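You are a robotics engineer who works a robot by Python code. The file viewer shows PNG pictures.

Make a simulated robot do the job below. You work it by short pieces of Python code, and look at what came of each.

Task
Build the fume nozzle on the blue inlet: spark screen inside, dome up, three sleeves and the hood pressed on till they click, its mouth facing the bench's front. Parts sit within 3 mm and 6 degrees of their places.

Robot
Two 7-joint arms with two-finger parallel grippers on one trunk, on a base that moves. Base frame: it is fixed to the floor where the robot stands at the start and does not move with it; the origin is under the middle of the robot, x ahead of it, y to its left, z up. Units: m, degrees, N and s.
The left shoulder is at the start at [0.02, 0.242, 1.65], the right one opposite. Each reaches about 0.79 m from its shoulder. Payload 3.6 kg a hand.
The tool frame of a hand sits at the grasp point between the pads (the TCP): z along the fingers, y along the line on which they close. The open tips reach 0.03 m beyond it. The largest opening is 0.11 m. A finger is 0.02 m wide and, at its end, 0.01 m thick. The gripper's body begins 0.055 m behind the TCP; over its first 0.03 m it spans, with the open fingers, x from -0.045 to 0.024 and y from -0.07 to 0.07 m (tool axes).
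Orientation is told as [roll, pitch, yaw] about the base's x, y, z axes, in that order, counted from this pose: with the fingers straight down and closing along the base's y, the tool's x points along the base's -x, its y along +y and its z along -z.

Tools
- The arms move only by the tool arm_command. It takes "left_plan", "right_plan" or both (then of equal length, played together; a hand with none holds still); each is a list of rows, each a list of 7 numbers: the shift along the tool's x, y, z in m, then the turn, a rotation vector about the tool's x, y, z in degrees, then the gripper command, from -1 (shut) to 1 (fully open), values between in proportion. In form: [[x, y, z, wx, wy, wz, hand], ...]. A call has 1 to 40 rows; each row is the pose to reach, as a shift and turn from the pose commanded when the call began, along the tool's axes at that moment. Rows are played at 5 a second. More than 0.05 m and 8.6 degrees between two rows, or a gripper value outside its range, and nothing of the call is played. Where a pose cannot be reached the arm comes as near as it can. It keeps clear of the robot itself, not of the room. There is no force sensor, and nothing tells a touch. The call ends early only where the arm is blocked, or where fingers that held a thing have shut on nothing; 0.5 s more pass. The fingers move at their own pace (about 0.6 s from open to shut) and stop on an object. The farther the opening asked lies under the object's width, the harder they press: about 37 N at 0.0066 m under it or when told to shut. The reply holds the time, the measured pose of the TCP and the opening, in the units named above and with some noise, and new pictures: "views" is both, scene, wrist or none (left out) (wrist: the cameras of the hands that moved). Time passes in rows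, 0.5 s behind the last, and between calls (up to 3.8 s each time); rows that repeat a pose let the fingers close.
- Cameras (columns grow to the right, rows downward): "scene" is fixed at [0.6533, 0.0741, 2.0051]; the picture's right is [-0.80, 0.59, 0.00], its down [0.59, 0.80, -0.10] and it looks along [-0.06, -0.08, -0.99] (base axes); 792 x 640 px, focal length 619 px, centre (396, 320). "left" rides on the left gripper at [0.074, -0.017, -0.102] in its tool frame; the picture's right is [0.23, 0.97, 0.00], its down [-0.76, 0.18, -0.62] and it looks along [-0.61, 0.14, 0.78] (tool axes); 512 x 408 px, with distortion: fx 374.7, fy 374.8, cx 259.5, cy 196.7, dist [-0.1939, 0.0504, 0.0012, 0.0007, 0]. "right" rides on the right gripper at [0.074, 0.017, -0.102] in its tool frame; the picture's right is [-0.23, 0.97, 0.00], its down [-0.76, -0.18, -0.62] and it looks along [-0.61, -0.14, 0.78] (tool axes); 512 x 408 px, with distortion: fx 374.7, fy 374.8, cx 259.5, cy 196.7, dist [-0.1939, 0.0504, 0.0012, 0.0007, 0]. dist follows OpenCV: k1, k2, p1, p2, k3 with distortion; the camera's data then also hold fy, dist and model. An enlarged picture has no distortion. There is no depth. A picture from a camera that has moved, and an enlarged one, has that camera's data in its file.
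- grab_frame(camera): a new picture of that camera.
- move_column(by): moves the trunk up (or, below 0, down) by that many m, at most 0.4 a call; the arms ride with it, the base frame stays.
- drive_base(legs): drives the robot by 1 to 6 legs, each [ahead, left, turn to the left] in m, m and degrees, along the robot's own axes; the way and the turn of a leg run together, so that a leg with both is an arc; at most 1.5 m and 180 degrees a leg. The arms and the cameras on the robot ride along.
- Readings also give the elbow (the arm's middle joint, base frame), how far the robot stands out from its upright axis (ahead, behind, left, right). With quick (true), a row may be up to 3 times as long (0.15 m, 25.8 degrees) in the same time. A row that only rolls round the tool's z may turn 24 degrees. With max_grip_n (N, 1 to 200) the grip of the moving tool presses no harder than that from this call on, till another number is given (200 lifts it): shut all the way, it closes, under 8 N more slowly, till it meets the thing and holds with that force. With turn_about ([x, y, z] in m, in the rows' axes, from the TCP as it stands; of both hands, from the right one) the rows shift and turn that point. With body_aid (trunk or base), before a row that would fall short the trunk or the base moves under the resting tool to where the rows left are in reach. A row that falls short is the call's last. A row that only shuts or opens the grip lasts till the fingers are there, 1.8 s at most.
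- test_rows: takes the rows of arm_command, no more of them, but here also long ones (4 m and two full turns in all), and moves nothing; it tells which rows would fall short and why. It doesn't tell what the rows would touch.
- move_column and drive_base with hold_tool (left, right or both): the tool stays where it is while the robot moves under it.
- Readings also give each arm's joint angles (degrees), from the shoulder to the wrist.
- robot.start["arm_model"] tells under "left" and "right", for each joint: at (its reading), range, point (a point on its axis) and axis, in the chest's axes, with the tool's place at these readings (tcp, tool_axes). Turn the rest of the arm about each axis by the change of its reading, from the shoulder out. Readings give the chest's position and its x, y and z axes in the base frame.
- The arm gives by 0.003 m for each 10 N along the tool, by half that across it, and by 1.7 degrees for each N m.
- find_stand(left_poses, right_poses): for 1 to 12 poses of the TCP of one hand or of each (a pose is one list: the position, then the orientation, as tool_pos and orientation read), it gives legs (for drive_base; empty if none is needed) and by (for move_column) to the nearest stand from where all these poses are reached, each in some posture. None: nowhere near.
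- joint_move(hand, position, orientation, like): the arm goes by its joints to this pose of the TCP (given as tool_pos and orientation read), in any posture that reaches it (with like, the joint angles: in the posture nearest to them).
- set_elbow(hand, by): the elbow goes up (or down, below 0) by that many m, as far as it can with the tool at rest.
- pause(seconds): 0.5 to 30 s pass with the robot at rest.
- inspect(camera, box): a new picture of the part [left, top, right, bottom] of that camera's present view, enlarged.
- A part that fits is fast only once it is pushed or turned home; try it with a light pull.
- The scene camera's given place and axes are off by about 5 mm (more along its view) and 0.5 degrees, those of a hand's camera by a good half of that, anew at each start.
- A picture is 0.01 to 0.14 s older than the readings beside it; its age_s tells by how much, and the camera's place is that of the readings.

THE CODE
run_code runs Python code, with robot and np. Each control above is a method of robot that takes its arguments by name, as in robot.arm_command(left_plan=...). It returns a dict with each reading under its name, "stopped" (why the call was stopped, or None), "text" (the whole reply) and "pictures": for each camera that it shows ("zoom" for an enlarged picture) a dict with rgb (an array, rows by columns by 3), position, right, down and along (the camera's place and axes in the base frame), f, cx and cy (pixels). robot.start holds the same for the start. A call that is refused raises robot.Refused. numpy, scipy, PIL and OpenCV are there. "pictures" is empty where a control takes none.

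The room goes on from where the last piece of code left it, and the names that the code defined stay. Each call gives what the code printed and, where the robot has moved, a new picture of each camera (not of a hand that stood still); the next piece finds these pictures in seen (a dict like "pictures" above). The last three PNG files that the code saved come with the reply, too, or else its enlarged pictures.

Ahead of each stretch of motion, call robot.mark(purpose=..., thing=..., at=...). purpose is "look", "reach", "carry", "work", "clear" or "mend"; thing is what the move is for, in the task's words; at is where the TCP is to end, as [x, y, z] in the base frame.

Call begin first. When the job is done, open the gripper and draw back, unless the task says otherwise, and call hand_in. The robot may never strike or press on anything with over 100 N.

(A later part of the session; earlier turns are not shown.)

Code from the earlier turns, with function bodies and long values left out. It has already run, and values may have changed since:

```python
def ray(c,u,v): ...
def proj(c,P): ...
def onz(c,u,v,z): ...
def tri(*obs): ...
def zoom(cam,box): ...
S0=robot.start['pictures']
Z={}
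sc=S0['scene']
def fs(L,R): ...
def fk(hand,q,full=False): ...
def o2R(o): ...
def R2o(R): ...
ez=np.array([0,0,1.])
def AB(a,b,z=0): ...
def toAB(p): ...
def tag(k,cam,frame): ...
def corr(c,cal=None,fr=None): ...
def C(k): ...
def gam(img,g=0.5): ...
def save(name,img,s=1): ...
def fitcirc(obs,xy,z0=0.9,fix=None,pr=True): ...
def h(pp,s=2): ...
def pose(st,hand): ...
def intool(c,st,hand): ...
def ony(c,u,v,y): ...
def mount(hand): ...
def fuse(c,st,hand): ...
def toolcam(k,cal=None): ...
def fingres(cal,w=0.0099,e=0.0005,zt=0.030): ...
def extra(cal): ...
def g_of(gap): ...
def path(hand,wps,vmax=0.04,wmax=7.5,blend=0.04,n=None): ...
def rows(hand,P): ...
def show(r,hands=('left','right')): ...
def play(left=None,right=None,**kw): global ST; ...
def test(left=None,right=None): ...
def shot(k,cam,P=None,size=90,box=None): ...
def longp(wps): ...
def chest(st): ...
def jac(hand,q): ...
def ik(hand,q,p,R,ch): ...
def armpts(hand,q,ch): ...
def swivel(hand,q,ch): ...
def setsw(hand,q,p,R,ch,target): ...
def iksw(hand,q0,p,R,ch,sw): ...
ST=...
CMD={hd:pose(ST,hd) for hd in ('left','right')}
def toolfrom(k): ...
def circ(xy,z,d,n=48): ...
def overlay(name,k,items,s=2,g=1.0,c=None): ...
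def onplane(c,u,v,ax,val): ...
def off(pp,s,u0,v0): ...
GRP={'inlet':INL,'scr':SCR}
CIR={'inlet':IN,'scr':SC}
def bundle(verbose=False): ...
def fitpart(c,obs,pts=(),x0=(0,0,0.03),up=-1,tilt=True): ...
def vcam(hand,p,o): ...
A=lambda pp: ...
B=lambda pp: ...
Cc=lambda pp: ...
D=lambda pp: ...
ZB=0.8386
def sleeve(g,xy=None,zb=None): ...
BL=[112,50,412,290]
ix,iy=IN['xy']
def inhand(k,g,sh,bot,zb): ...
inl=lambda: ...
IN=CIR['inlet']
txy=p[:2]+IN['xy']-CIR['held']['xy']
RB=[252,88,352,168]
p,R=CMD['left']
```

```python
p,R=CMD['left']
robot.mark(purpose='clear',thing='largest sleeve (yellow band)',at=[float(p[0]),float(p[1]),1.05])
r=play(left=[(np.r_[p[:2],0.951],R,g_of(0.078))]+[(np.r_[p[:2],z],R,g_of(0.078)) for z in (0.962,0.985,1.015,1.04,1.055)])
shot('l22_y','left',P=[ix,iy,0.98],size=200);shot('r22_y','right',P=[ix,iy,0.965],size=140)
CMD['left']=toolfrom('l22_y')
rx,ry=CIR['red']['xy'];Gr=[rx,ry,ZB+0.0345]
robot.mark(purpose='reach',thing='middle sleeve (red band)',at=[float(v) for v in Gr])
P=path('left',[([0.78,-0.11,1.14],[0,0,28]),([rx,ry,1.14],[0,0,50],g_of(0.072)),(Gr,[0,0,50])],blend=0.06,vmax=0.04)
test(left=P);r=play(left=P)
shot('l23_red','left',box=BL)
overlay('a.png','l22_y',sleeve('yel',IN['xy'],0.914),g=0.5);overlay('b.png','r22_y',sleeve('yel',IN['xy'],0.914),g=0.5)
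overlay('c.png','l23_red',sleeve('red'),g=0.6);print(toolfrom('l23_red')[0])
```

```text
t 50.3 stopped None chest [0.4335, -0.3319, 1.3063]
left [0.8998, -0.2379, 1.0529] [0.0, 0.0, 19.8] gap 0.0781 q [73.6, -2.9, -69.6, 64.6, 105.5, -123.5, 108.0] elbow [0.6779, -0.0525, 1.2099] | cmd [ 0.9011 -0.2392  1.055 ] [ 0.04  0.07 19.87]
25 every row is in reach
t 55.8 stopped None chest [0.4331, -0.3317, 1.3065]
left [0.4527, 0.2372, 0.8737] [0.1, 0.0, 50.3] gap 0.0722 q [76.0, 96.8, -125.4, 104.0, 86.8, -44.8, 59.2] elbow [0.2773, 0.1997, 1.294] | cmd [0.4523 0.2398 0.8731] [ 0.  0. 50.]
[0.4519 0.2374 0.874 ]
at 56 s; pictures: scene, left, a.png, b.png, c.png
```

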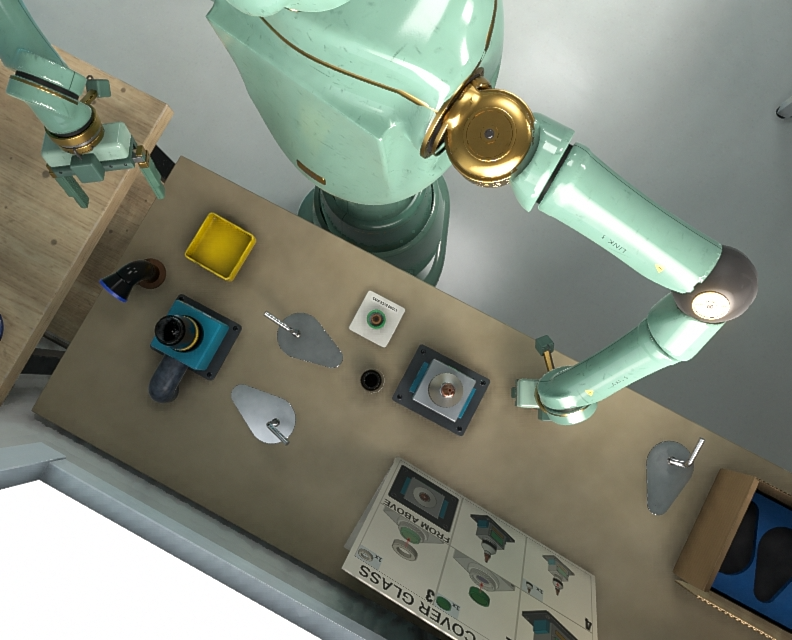

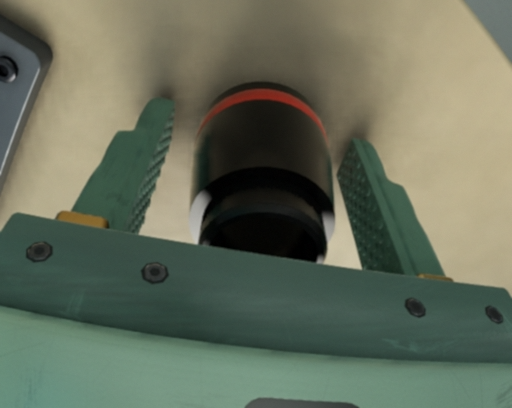

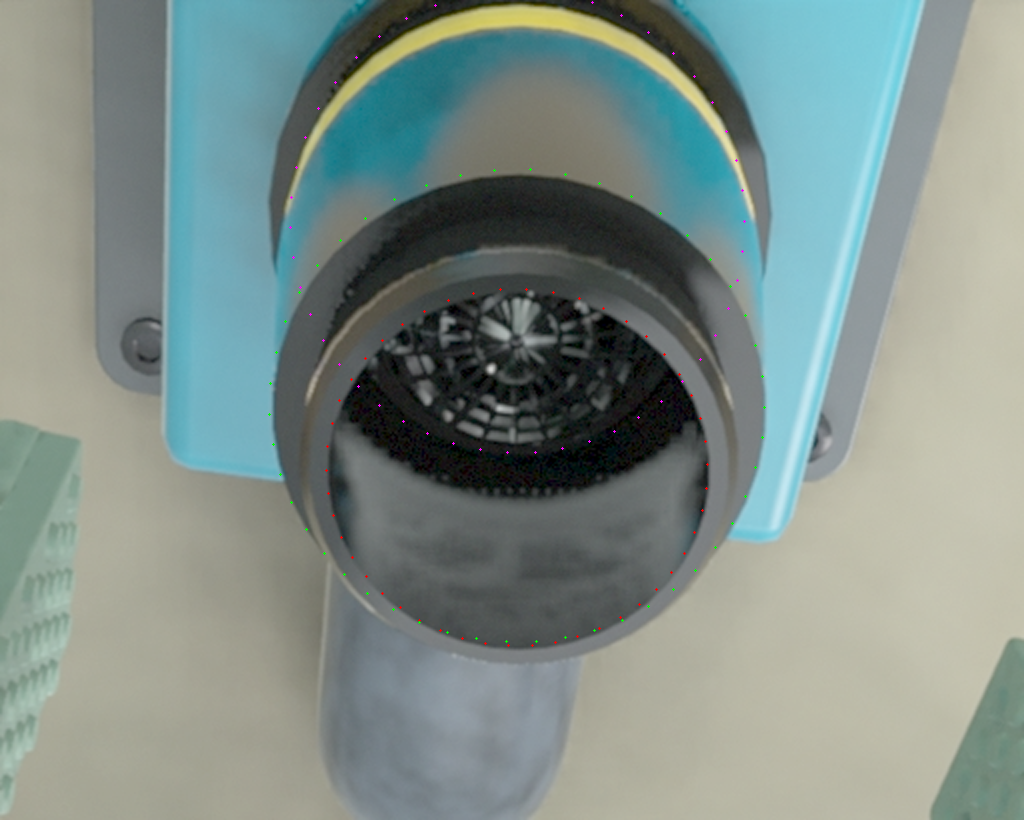

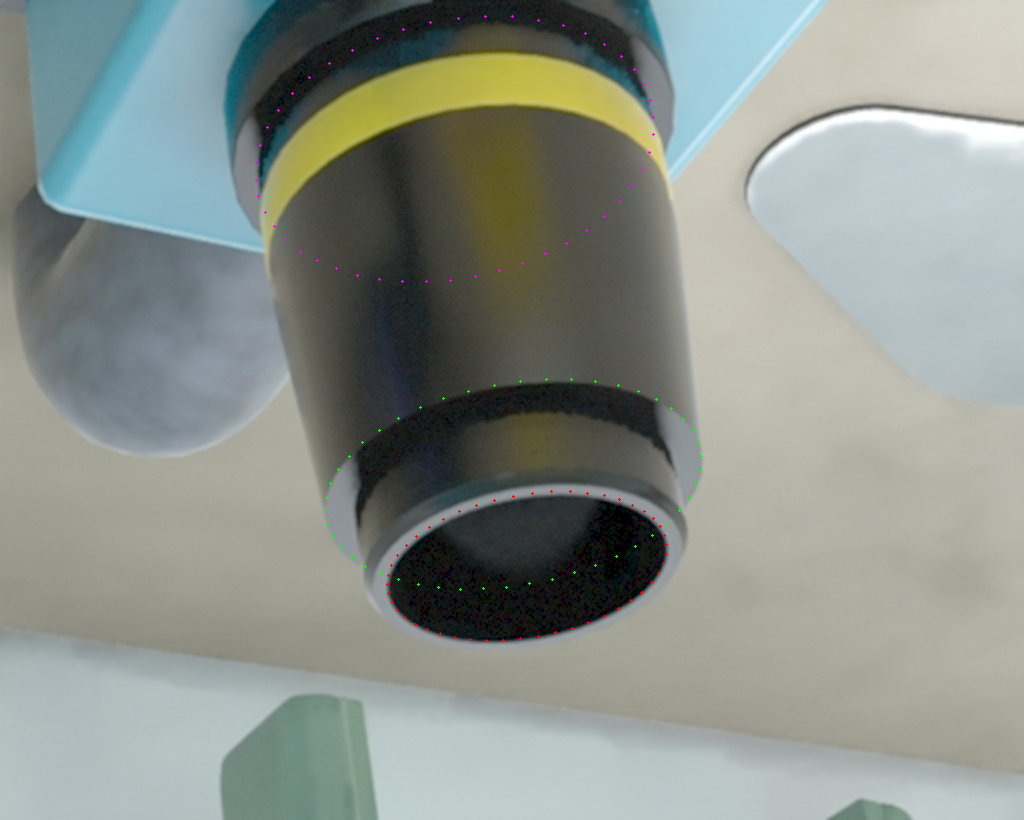

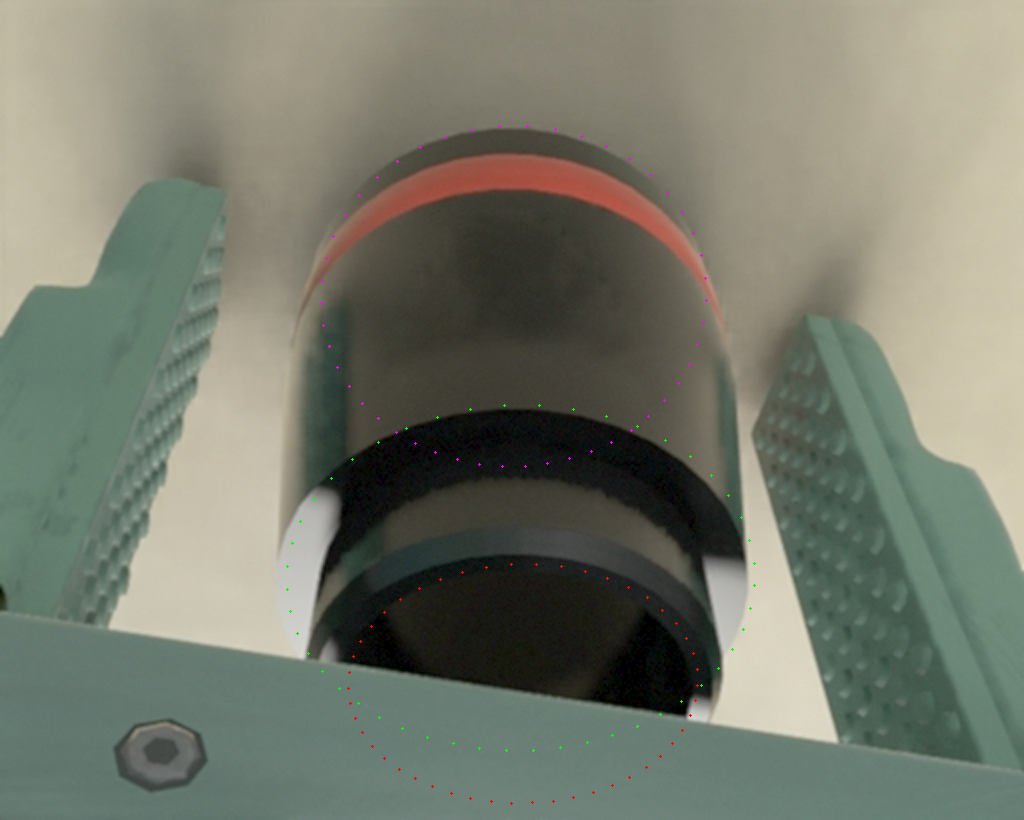

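```python
rsh=h([(277,575),(305,495),(400,432),(515,409),(630,432),(720,500),(748,580),(738,632),(288,630)]);rbot=h([(513,128),(420,150),(610,150),(365,190)])
xr=inhand('l23_red','red',rsh,rbot,0.035)
GRP['red']['sh'].append(('l23_red',rsh));GRP['red']['bot'].append(('l23_red',rbot))
GRP['ytop']={'sh':[('l22_y',h([(274,415),(310,295),(400,208),(525,176),(650,212),(735,300),(765,410),(750,485)])),('r22_y',h([(326,512),(350,460),(430,408),(550,382),(650,398),(702,460),(345,555)]))],
 'rim_in':[('l22_y',h([(329,470),(385,343),(520,289),(655,345),(708,470),(655,595),(520,648),(385,597)])),('r22_y',h([(388,585),(440,525),(560,494),(640,512),(667,550),(615,612),(495,642),(415,626)]))]}
CIR['ytop']=fitcirc(GRP['ytop'],IN['xy'],0.98)
bundle();IN=CIR['inlet']
p,R=toolfrom('l23_red');CMD['left']=(p,R);c=p+R@xr[:3];print(c)
Gr=np.r_[CIR['red']['xy'],ZB+0.0345];Rr=o2R([0,0,50.2])
r=play(left=[(Gr,Rr,g_of(0.064)),(Gr,Rr,-1.0)])
shot('l24_red','left',box=BL)
if 0.049<r['left_finger_gap']<0.055:
    tx,ty=CIR['ytop']['xy'];zs=CIR['ytop']['sh'][0]
    robot.mark(purpose='carry',thing='middle sleeve (red band)',at=[float(tx),float(ty),float(zs+0.038)])
    P=path('left',[([Gr[0],Gr[1],1.15],[0,0,48]),([0.70,-0.02,1.15],[0,0,33]),([tx,ty,1.11],[0,0,20]),([tx,ty,zs+0.0345+0.024],[0,0,20])],blend=0.06,vmax=0.036)
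    P=[(Gr+ez*0.004,Rr,-1.0)]+P
    test(left=P);r=play(left=P)
    shot('l25_in','left',box=[152,10,372,186]);shot('r25_in','right',P=[tx,ty,zs+0.02],size=100)
    yt=lambda:[circ(CIR['ytop']['xy'],*(CIR['ytop'][n]*[1,2])) for n in ('rim_in','sh')]
    overlay('a.png','l25_in',yt(),g=0.5);overlay('b.png','r25_in',yt(),g=0.5);print(toolfrom('l25_in')[0])
    shot('l25_red','left',box=BL);save('c.png',gam(np.hstack([Z['l24_red']['rgb'],Z['l25_red']['rgb']]),0.6))
```

```text
part [-0.0024  0.0006  0.035 ] tilt [ 0. -0.] rms 0.21
xy [ 0.9017 -0.2384] rms mm 0.19 {'sh': (0.9773, 'dia', 52.3), 'rim_in': (0.9903, 'dia', 38.4)}
cost 140.1 626
scene [  0.1  -4.3 -16.5] [ 0.3  -0.15  0.65] sd [2.6 3.  1. ] [0.15 0.13 0.05]
left [-1.3  0.3 -3.6] [-0.12  0.28  0.13] sd [0.2 0.5 0.8] [0.08 0.07 0.05]
right [ 0.   0.2 -0.1] [ 0.09 -0.04 -0.  ] sd [0.2 0.4 0.8] [0.07 0.06 0.04]
inlet [ 0.9015 -0.2389] [0.4 0.4] {'rim_in': (0.9276, 45.1), 'ledge_in': (0.9205, 31.6), 'flange_top': (0.9151, 66.9), 'flange_bot': (0.902, 67.4)}
scr [ 0.6396 -0.1853] [0.4 0.3] {'top': (0.8559, 43.6), 'bot': (0.8389, 43.6)}
yel [0.5636 0.2875] [0.4 0.5] {'rim_in': (0.9149, 38.4), 'sh': (0.9019, 52.6), 'bot': (0.8415, 60.3)}
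red [0.4525 0.2396] [0.4 0.5] {'rim_in': (0.9062, 31.2), 'sh': (0.8938, 45.5), 'bot': (0.8368, 50.5)}
wh [0.683  0.0309] [0.3 0.4] {'rim_in': (0.8978, 24.6), 'sh': (0.8856, 38.7), 'bot': (0.8384, 44.8)}
ytop [ 0.9018 -0.2382] [0.6 0.7] {'sh': (0.9769, 52.2), 'rim_in': (0.9899, 38.5)}
[0.4525 0.2397 0.839 ]
t 56.6 stopped None chest [0.4331, -0.3317, 1.3065]
left [0.4525, 0.2396, 0.8731] [0.1, 0.0, 49.9] gap 0.0517 q [75.9, 96.5, -125.2, 103.4, 87.5, -44.8, 58.2] elbow [0.2791, 0.2018, 1.2922] | cmd [0.4525 0.2396 0.8731] [ 0.   0.  50.2]
31 every row is in reach
t 63.3 stopped None chest [0.4334, -0.3318, 1.3064]
left [0.9, -0.24, 1.0363] [0.3, 0.0, 19.8] gap 0.0517 q [67.4, -5.8, -61.7, 62.7, 97.8, -128.3, 106.9] elbow [0.6685, -0.0721, 1.1823] | cmd [ 0.9018 -0.2382  1.0354] [ 0.  0. 20.]
[ 0.9003 -0.2394  1.036 ]
at 63 s; pictures: scene, left, a.png, b.png, c.png
```

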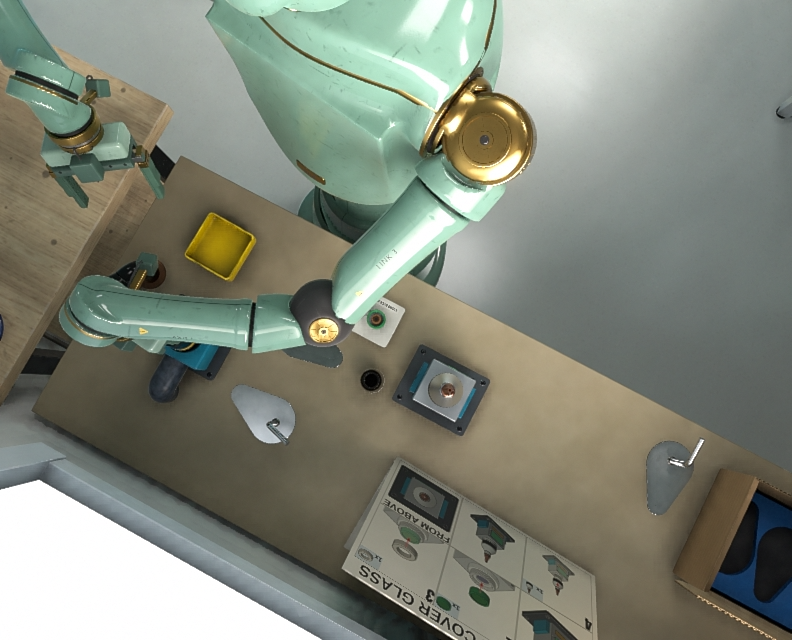

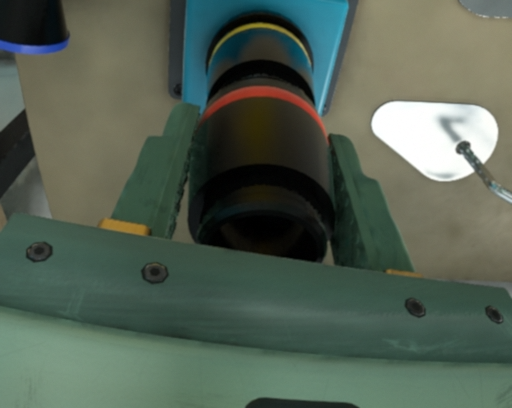

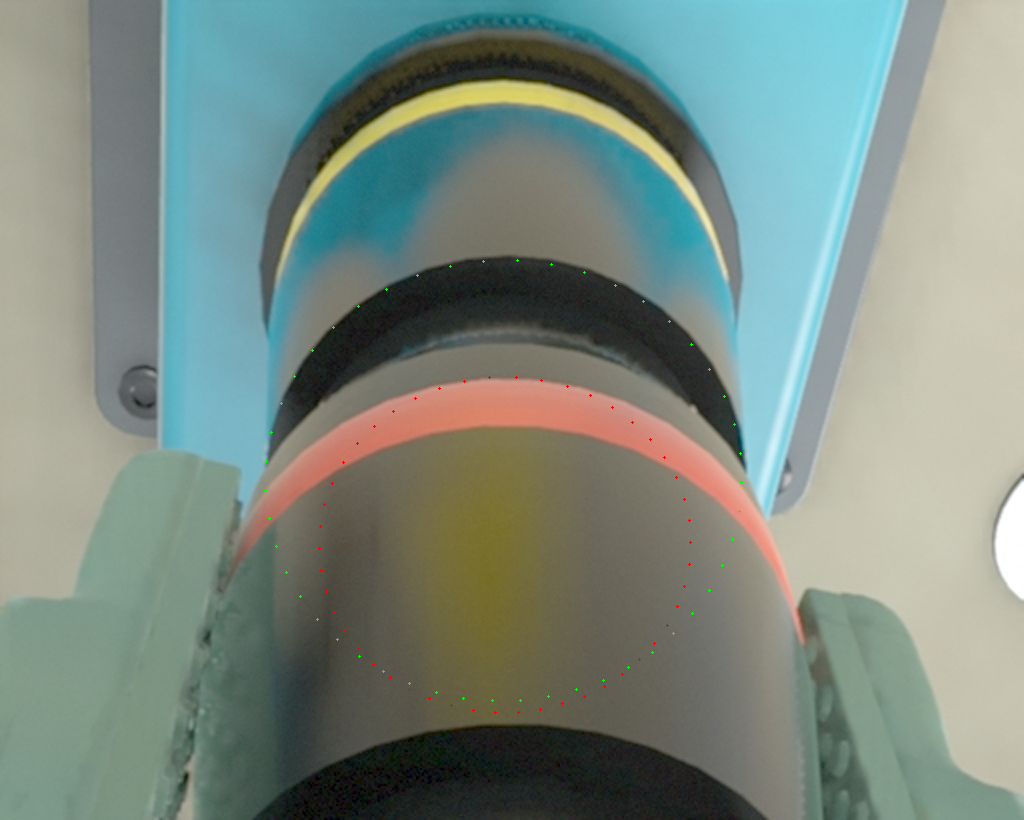

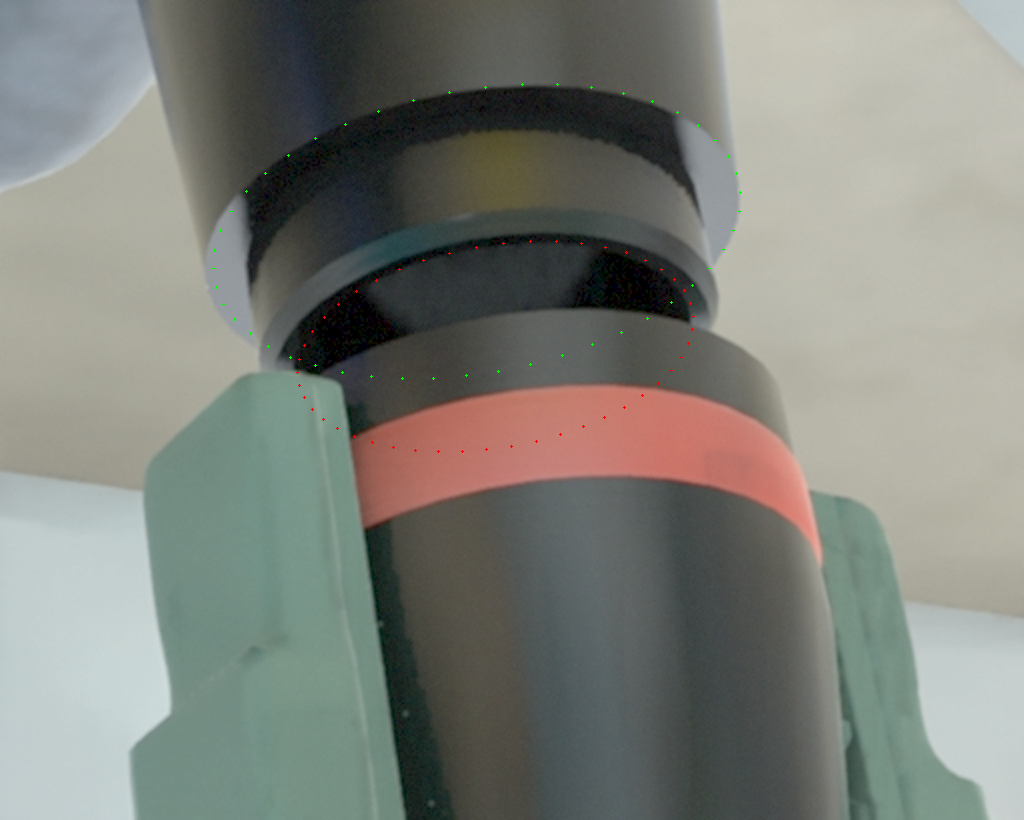

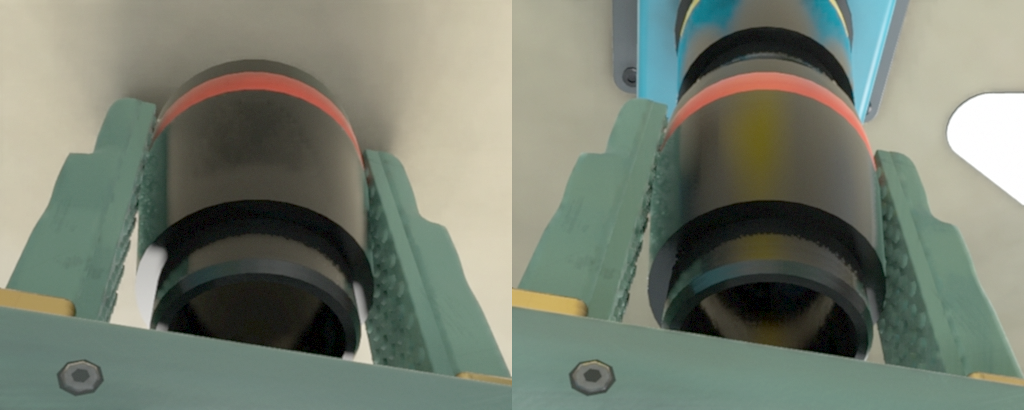

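```python
GRP['ytop']['sh']+=[('l25_in',h([(269,445),(295,375),(385,288),(510,256),(630,288),(715,372),(745,460)])),('r25_in',h([(206,272),(240,195),(350,124),(520,86),(650,104),(720,146),(738,200),(722,252),(235,328)]))]
GRP['held']={'b0':[('l25_in',h([(510,378),(400,399),(310,452),(255,515),(620,402),(710,460),(770,530)])),('r25_in',h([(355,436),(450,401),(590,384),(700,399),(780,442)]))],
 'b1':[('l25_in',h([(510,425),(400,445),(310,495),(620,448),(710,503)])),('r25_in',h([(365,529),(470,493),(610,476),(720,490),(795,527)]))],
 'bt':[('l25_in',h([(510,342),(400,362),(320,410),(620,365),(700,416)])),('r25_in',h([(335,368),(440,326),(575,308),(690,325),(765,368)]))]}
CIR['held']=fitcirc(GRP['held'],IN['xy'],1.01)
bundle();IN=CIR['inlet'];del GRP['held']
CMD['left']=toolfrom('l25_in');p,R=CMD['left'];d=CIR['ytop']['xy']-CIR['held']['xy'];print(p,R2o(R),d)
if np.linalg.norm(d)<0.004:
    txy=p[:2]+d;zseat=p[2]-(CIR['held']['bt'][0]-CIR['ytop']['sh'][0]);print('seat',zseat)
    R=o2R([0,0,19.9])
    r=play(left=[(np.r_[txy,zseat+z],R,-1.0) for z in (0.022,0.017,0.013,0.009,0.006,0.004)])
    shot('l26_in','left',box=[152,10,372,186]);shot('r26_in','right',P=[tx,ty,zs+0.005],size=100)
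    overlay('a.png','l26_in',yt()[1:],g=0.5);overlay('b.png','r26_in',yt()[1:],g=0.5);print(toolfrom('l26_in')[0])
```

```text
xy [ 0.9017 -0.239 ] rms mm 0.33 {'b0': (1.0103, 'dia', 52.9), 'b1': (1.0196, 'dia', 52.5), 'bt': (1.0025, 'dia', 53.3)}
cost 150.6 686
scene [  0.1  -4.2 -16.5] [ 0.31 -0.15  0.65] sd [2.6 3.  1. ] [0.15 0.13 0.05]
left [-1.3  0.3 -3.7] [-0.1   0.28  0.13] sd [0.2 0.5 0.8] [0.08 0.07 0.05]
right [ 0.   0.2 -0.1] [ 0.1  -0.04 -0.01] sd [0.2 0.4 0.8] [0.06 0.06 0.04]
inlet [ 0.9015 -0.2389] [0.4 0.4] {'rim_in': (0.9276, 45.1), 'ledge_in': (0.9205, 31.6), 'flange_top': (0.9152, 66.9), 'flange_bot': (0.902, 67.4)}
scr [ 0.6396 -0.1853] [0.4 0.3] {'top': (0.8559, 43.6), 'bot': (0.8389, 43.6)}
yel [0.5635 0.2875] [0.4 0.5] {'rim_in': (0.915, 38.4), 'sh': (0.9019, 52.6), 'bot': (0.8415, 60.3)}
red [0.4525 0.2396] [0.4 0.5] {'rim_in': (0.9063, 31.2), 'sh': (0.8939, 45.5), 'bot': (0.8368, 50.5)}
wh [0.683  0.0309] [0.3 0.4] {'rim_in': (0.8978, 24.6), 'sh': (0.8856, 38.7), 'bot': (0.8384, 44.7)}
ytop [ 0.9019 -0.2382] [0.5 0.5] {'sh': (0.9769, 52.4), 'rim_in': (0.9898, 38.6)}
held [ 0.9017 -0.2389] [0.6 0.6] {'b0': (1.0097, 52.3), 'b1': (1.019, 51.8), 'bt': (1.0019, 52.7)}
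[ 0.9007 -0.2394  1.036 ] [ 0.242   0.0539 19.876 ] [0.0002 0.0007]
seat 1.0109539331617392
t 65.4 stopped None chest [0.4334, -0.3319, 1.3064]
left [0.9001, -0.24, 1.0159] [-0.3, 0.0, 19.9] gap 0.0517 q [65.2, -5.5, -62.0, 62.3, 93.9, -124.7, 103.9] elbow [0.665, -0.0708, 1.1739] | cmd [ 0.9009 -0.2387  1.015 ] [ 0.   0.  19.9]
[ 0.8999 -0.2391  1.0159]
at 65 s; pictures: scene, left, a.png, b.png
```

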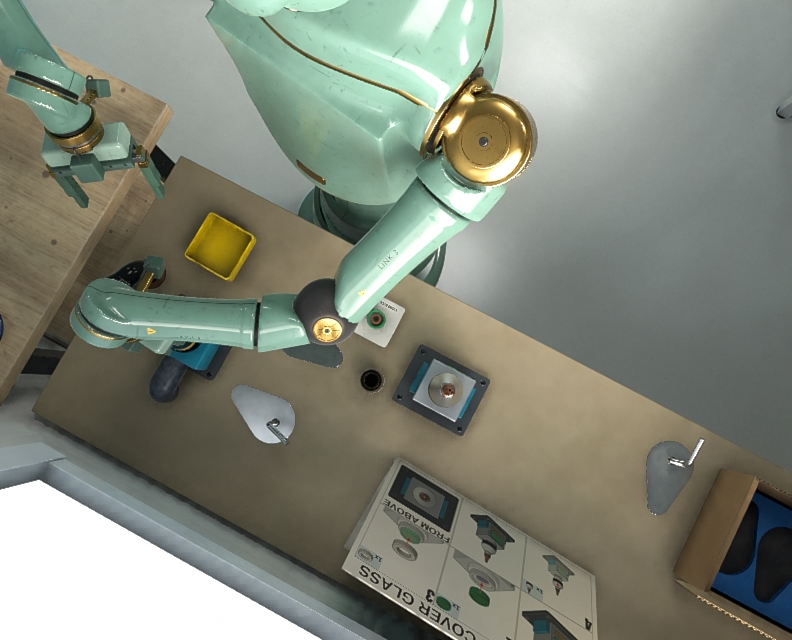

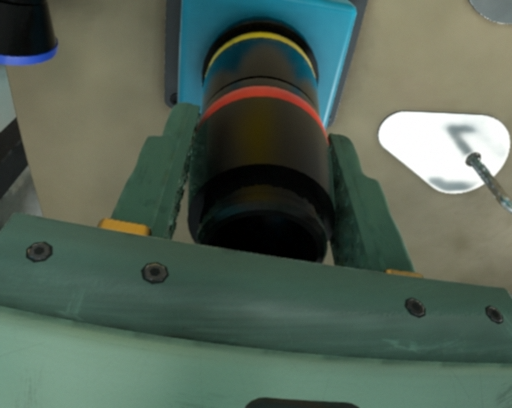

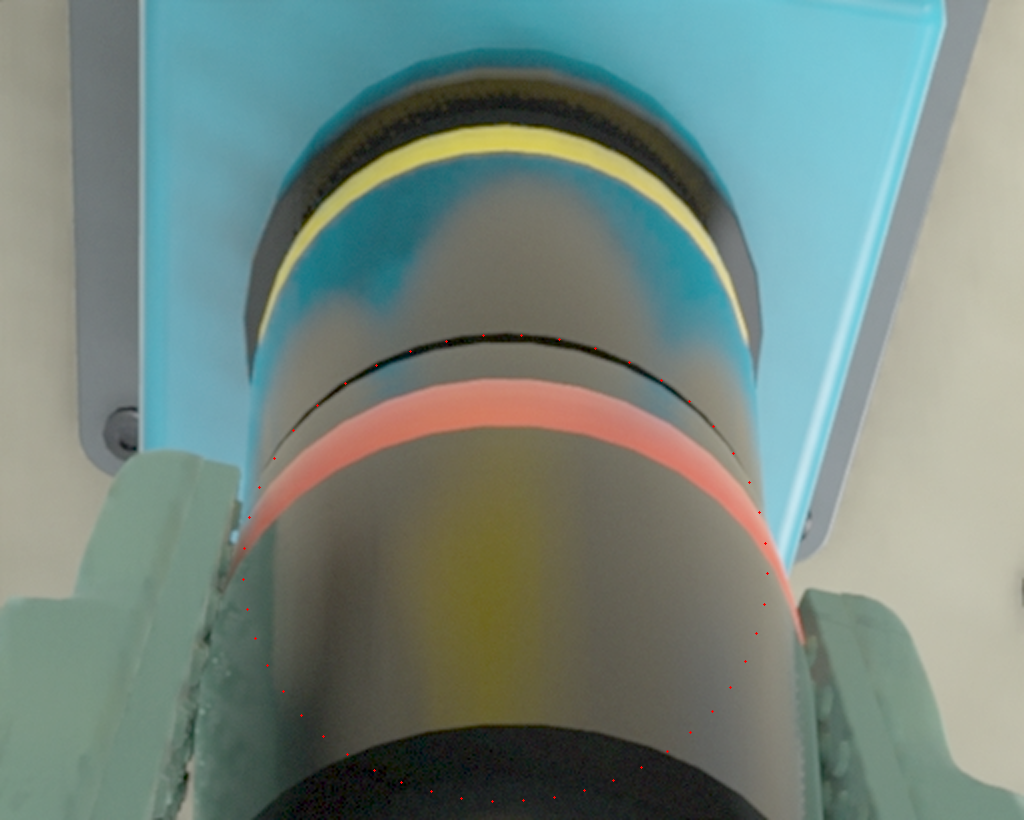

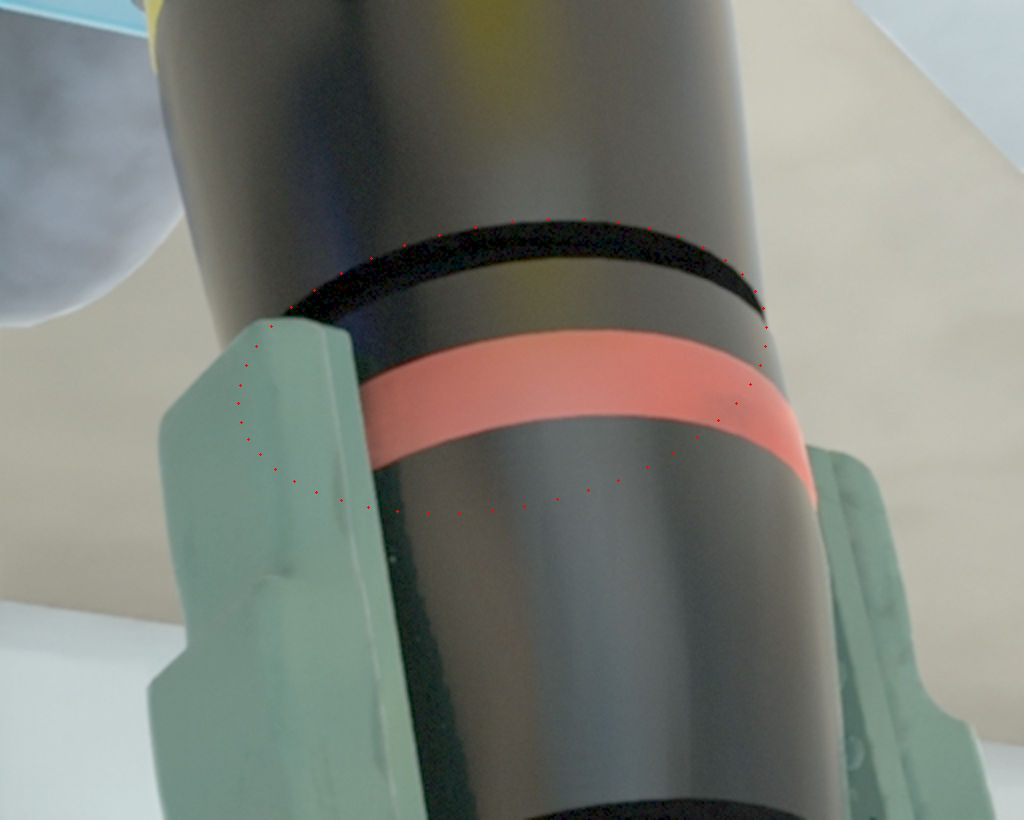

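```python
p,R=CMD['left'];txy=p[:2]+[0.0005,0.0003]
robot.mark(purpose='work',thing='middle sleeve (red band)',at=[float(txy[0]),float(txy[1]),float(zseat)])
r=play(left=[(np.r_[txy,zseat+z],R,-1.0) for z in (0.0015,-0.0015,-0.0045,-0.0075,-0.010)])
shot('r27_in','right',P=[tx,ty,zs+0.005],size=100);save('a.png',gam(Z['r27_in']['rgb'],0.5),2)
if r['left_tool_pos'][2]<zseat+0.0018 and not r['stopped']:
    r=play(left=[(np.r_[txy,zseat+z],R,-1.0) for z in (-0.005,0.0,0.0035)])
    shot('r28_in','right',P=[tx,ty,zs+0.005],size=100);save('b.png',gam(Z['r28_in']['rgb'],0.5),2)
```

```text
t 66.6 stopped None chest [0.4317, -0.3319, 1.3075]
left [0.9006, -0.2388, 1.0112] [0.0, -0.3, 19.9] gap 0.0517 q [65.1, -6.2, -62.1, 60.4, 92.5, -123.5, 102.2] elbow [0.666, -0.072, 1.1753] | cmd [ 0.9014 -0.2384  1.001 ] [ 0.   0.  19.9]
t 67.6 stopped None chest [0.4355, -0.3332, 1.306]
left [0.9006, -0.2387, 1.0112] [0.0, -0.3, 19.9] gap 0.0517 q [64.9, -5.5, -62.3, 62.2, 93.3, -124.3, 103.7] elbow [0.664, -0.0723, 1.1704] | cmd [ 0.9014 -0.2384  1.0145] [ 0.   0.  19.9]
at 68 s; pictures: scene, left, a.png, b.png
```

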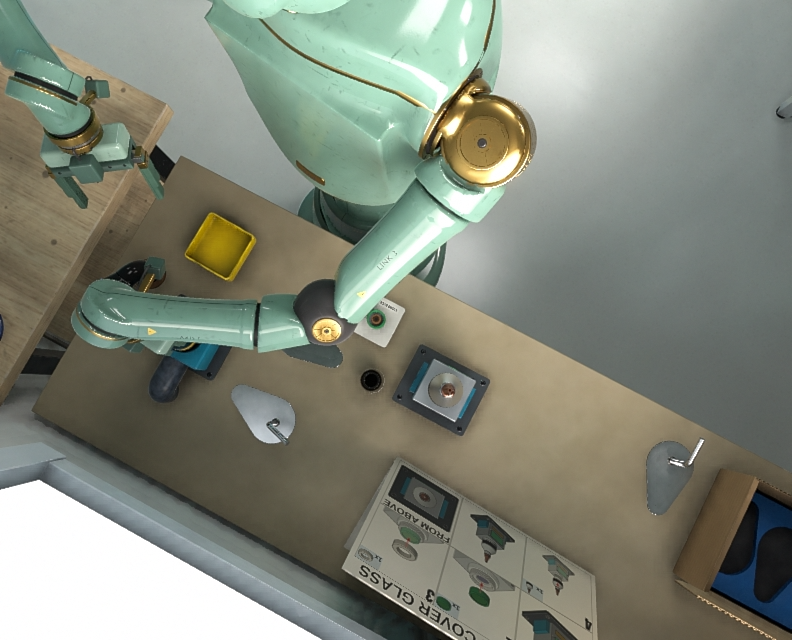

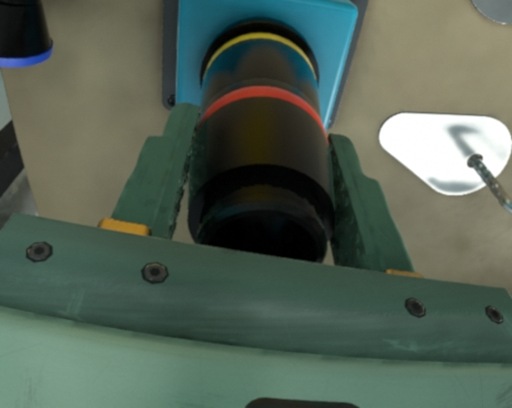

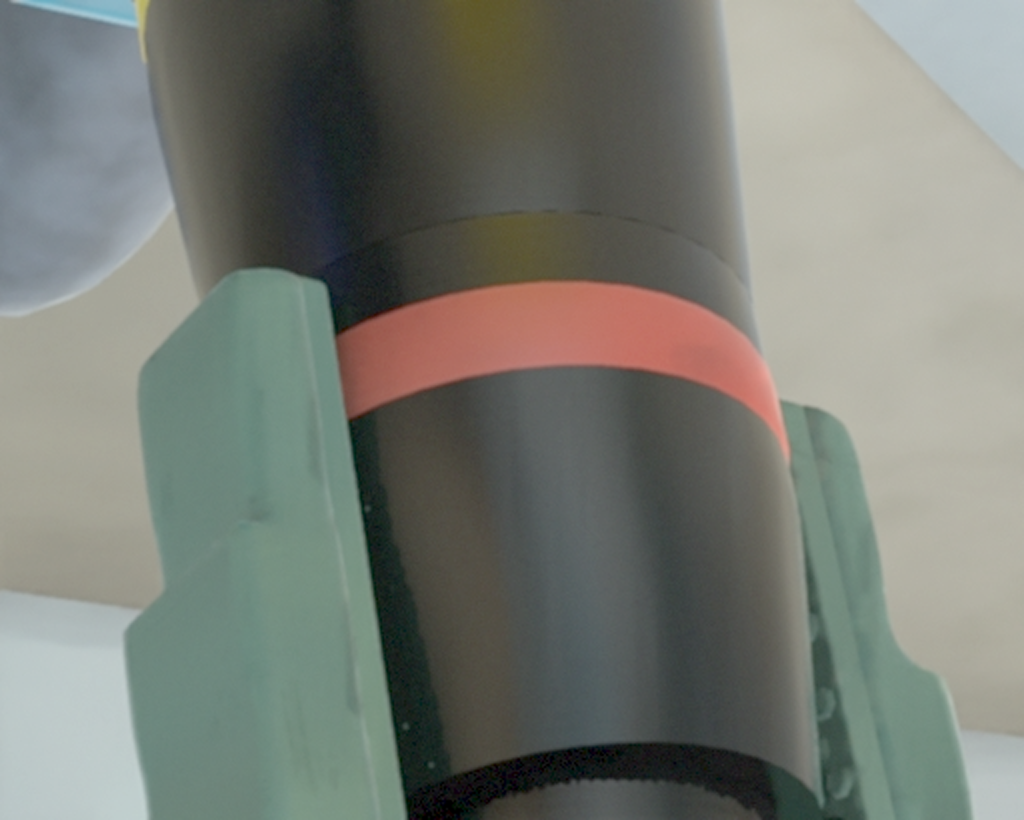

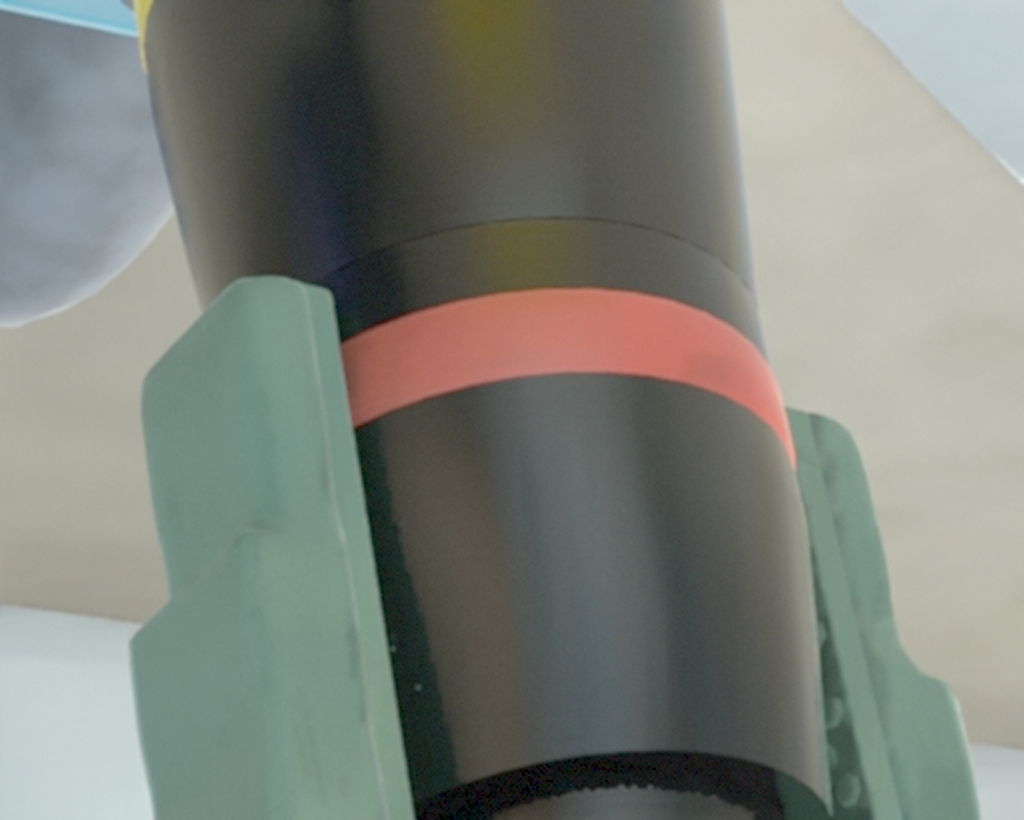

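```python
for a,b in [((357,148),(125,263)),((603,282),(350,225)),((483,518),(387,394))]:
    P_,e=tri((C('s_laser'),*a),(C('l_laser'),*b));print(P_,toAB(P_),e)
l0=dict(S0['left']);l0['cam']='left';l0['frame']='l'
TIP,e=tri((C('s_laser'),450,333),(corr(l0),236,248));print(TIP,e,toAB(TIP),toAB(np.r_[CIR['wh']['xy'],0]))
ch=chest(ST);q=np.array(ST['left_joint angles']);print('swivel now',swivel('left',q,ch))
Gw=np.r_[CIR['wh']['xy'],ZB+0.0345]
def segd(a,b,p):
    t=np.clip((p-a)@(b-a)/((b-a)@(b-a)),0,1);return np.linalg.norm(a+t*(b-a)-p),t
for sw in (0,20,40,60,80,100,120,140):
    q,c=iksw('left',q,Gw,o2R([0,0,-15]),ch,sw);a=armpts('left',q,ch)
    print(sw,q.round(0),round(c,2),a[3].round(3),[np.round(segd(a[3],a[5],TIP-ez*dz_)[0]-r_,3).item() for dz_,r_ in ((0,0.003),(0.035,0.013),(0.075,0.03))],round(segd(a[3],a[5],TIP)[1],2))
shot('s_arm','scene',box=[50,200,370,440]);a=armpts('left',np.array(ST['left_joint angles']),ch)
u=a[5]-a[3];n=np.cross(u,a[4]-sc['position']);n/=np.linalg.norm(n);L_=np.array([a[3]+u*t for t in np.linspace(0,1,40)])
overlay('a.png','s_arm',[L_,L_+n*0.035,L_-n*0.035],s=1)
```

```text
[0.571  0.0703 0.9366] [ 0.546  -0.1814  0.9366] [0.0001, 0.0001]
[0.5377 0.1445 0.9367] [ 0.5477 -0.1001  0.9367] [0.0002, 0.0002]
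[0.6071 0.1767 0.9375] [ 0.6242 -0.1008  0.9375] [0.0001, 0.0001]
[0.5899 0.1232 1.0576] [0.0003, 0.0003] [ 0.5857 -0.1418  1.0576] [ 0.6302 -0.265   0.    ]
swivel now 50.297721605848764
0 [   6.    0.    7.  107.   55. -141.   17.] 0.0 [ 0.424 -0.079  0.995] [0.118, 0.111, 0.108] 0.83
20 [   6.   16.   -6.  107.   68. -136.   31.] 0.0 [ 0.402 -0.006  1.005] [0.101, 0.093, 0.091] 0.72
40 [  10.   31.  -20.  107.   75. -125.   39.] 0.0 [0.397 0.065 1.036] [0.078, 0.073, 0.077] 0.64
60 [  19.   44.  -39.  107.   79. -110.   43.] 0.0 [0.41  0.125 1.084] [0.056, 0.062, 0.075] 0.59
80 [ 38.  54. -66. 107.  81. -93.  47.] 0.0 [0.44  0.167 1.142] [0.05, 0.068, 0.087] 0.59
100 [  65.   56. -101.  107.   83.  -75.   49.] 0.0 [0.483 0.185 1.204] [0.067, 0.087, 0.105] 0.62
120 [  88.   49. -131.  107.   83.  -56.   52.] 0.0 [0.533 0.178 1.263] [0.091, 0.107, 0.119] 0.69
140 [  97.   41. -147.  107.   83.  -44.   54.] 0.2 [0.569 0.158 1.297] [0.106, 0.117, 0.123] 0.75
at 68 s; pictures: a.png
```

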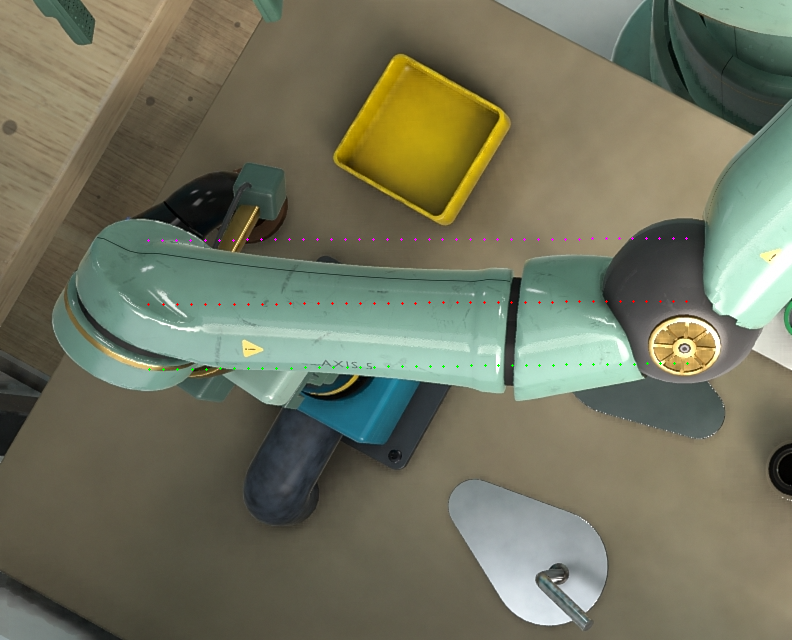

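```python
p,R=CMD['left']
robot.mark(purpose='clear',thing='middle sleeve (red band)',at=[float(p[0]),float(p[1]),1.10])
g=g_of(0.068)
r=play(left=[(np.r_[p[:2],zseat+z],R,g) for z in (0.001,0.012,0.035,0.062,0.083,0.094)])
shot('l29_y','left',P=[tx,ty,1.035],size=200);shot('r29_y','right',P=[tx,ty,1.025],size=120)
CMD['left']=toolfrom('l29_y')
robot.mark(purpose='reach',thing='smallest sleeve (white band)',at=[float(v) for v in Gw])
P=path('left',[([0.82,-0.14,1.10],[0,0,8]),([Gw[0]+0.005,Gw[1]-0.006,1.02],[0,0,-15],g_of(0.064)),([Gw[0],Gw[1],0.96],[0,0,-15])],blend=0.06,vmax=0.035)
test(left=P);r=play(left=P)
def fclear(q,ch):
    a=armpts('left',q,ch);b=a[4]+(a[4]-a[5])*0.4
    return round(min(segd(b,a[5],TIP-ez*dz_)[0]-r_ for dz_,r_ in ((0,0.003),(0.035,0.013),(0.075,0.03)))-0.035,3)
q=np.array(ST['left_joint angles']);ch=chest(ST);print('swivel',swivel('left',q,ch),'clear',fclear(q,ch))
for sw in (60,80,90,100,110,120,130):
    q2,c=iksw('left',q,Gw,o2R([0,0,-15]),ch,sw);print(sw,q2.round(0),fclear(q2,ch))
q2=q
for z in np.linspace(0.96,Gw[2],6): q2=ik('left',q2,np.r_[Gw[:2],z],o2R([0,0,-15]),ch)
print('min-norm',swivel('left',q2,ch),fclear(q2,ch))
shot('l30_wh','left',P=[*Gw[:2],0.875],size=160)
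overlay('a.png','l29_y',sleeve('red',[tx,ty],zs),g=0.5);overlay('b.png','r29_y',sleeve('red',[tx,ty],zs),g=0.5);overlay('c.png','l30_wh',sleeve('wh'),g=0.6)
```

```text
t 69.4 stopped None chest [0.4338, -0.3329, 1.3072]
left [0.9002, -0.2377, 1.1057] [0.0, -0.3, 19.9] gap 0.0677 q [75.7, -4.4, -62.6, 66.0, 112.1, -136.5, 116.3] elbow [0.6824, -0.0576, 1.2264] | cmd [ 0.9014 -0.2384  1.105 ] [ 0.   0.  19.9]
14 every row is in reach
t 72.7 stopped None chest [0.4333, -0.3325, 1.3079]
left [0.6838, 0.0316, 0.9571] [-0.1, 0.1, -15.0] gap 0.065 q [25.0, 48.0, -35.5, 117.3, 97.4, -126.6, 57.9] elbow [0.4193, 0.1438, 1.1101] | cmd [0.683  0.0309 0.96  ] [  0.   0. -15.]
swivel 59.64989187507997 clear 0.036
60 [  20.   44.  -39.  107.   79. -109.   43.] 0.011
80 [ 38.  53. -66. 107.  81. -92.  46.] 0.004
90 [ 51.  56. -83. 107.  82. -83.  48.] 0.013
100 [  65.   55. -101.  107.   83.  -74.   49.] 0.026
110 [  77.   53. -117.  107.   83.  -65.   50.] 0.04
120 [  87.   48. -131.  107.   83.  -56.   52.] 0.054
130 [  95.   43. -143.  107.   83.  -47.   53.] 0.067
min-norm 54.697326763781966 0.017
at 73 s; pictures: scene, left, a.png, b.png, c.png
```

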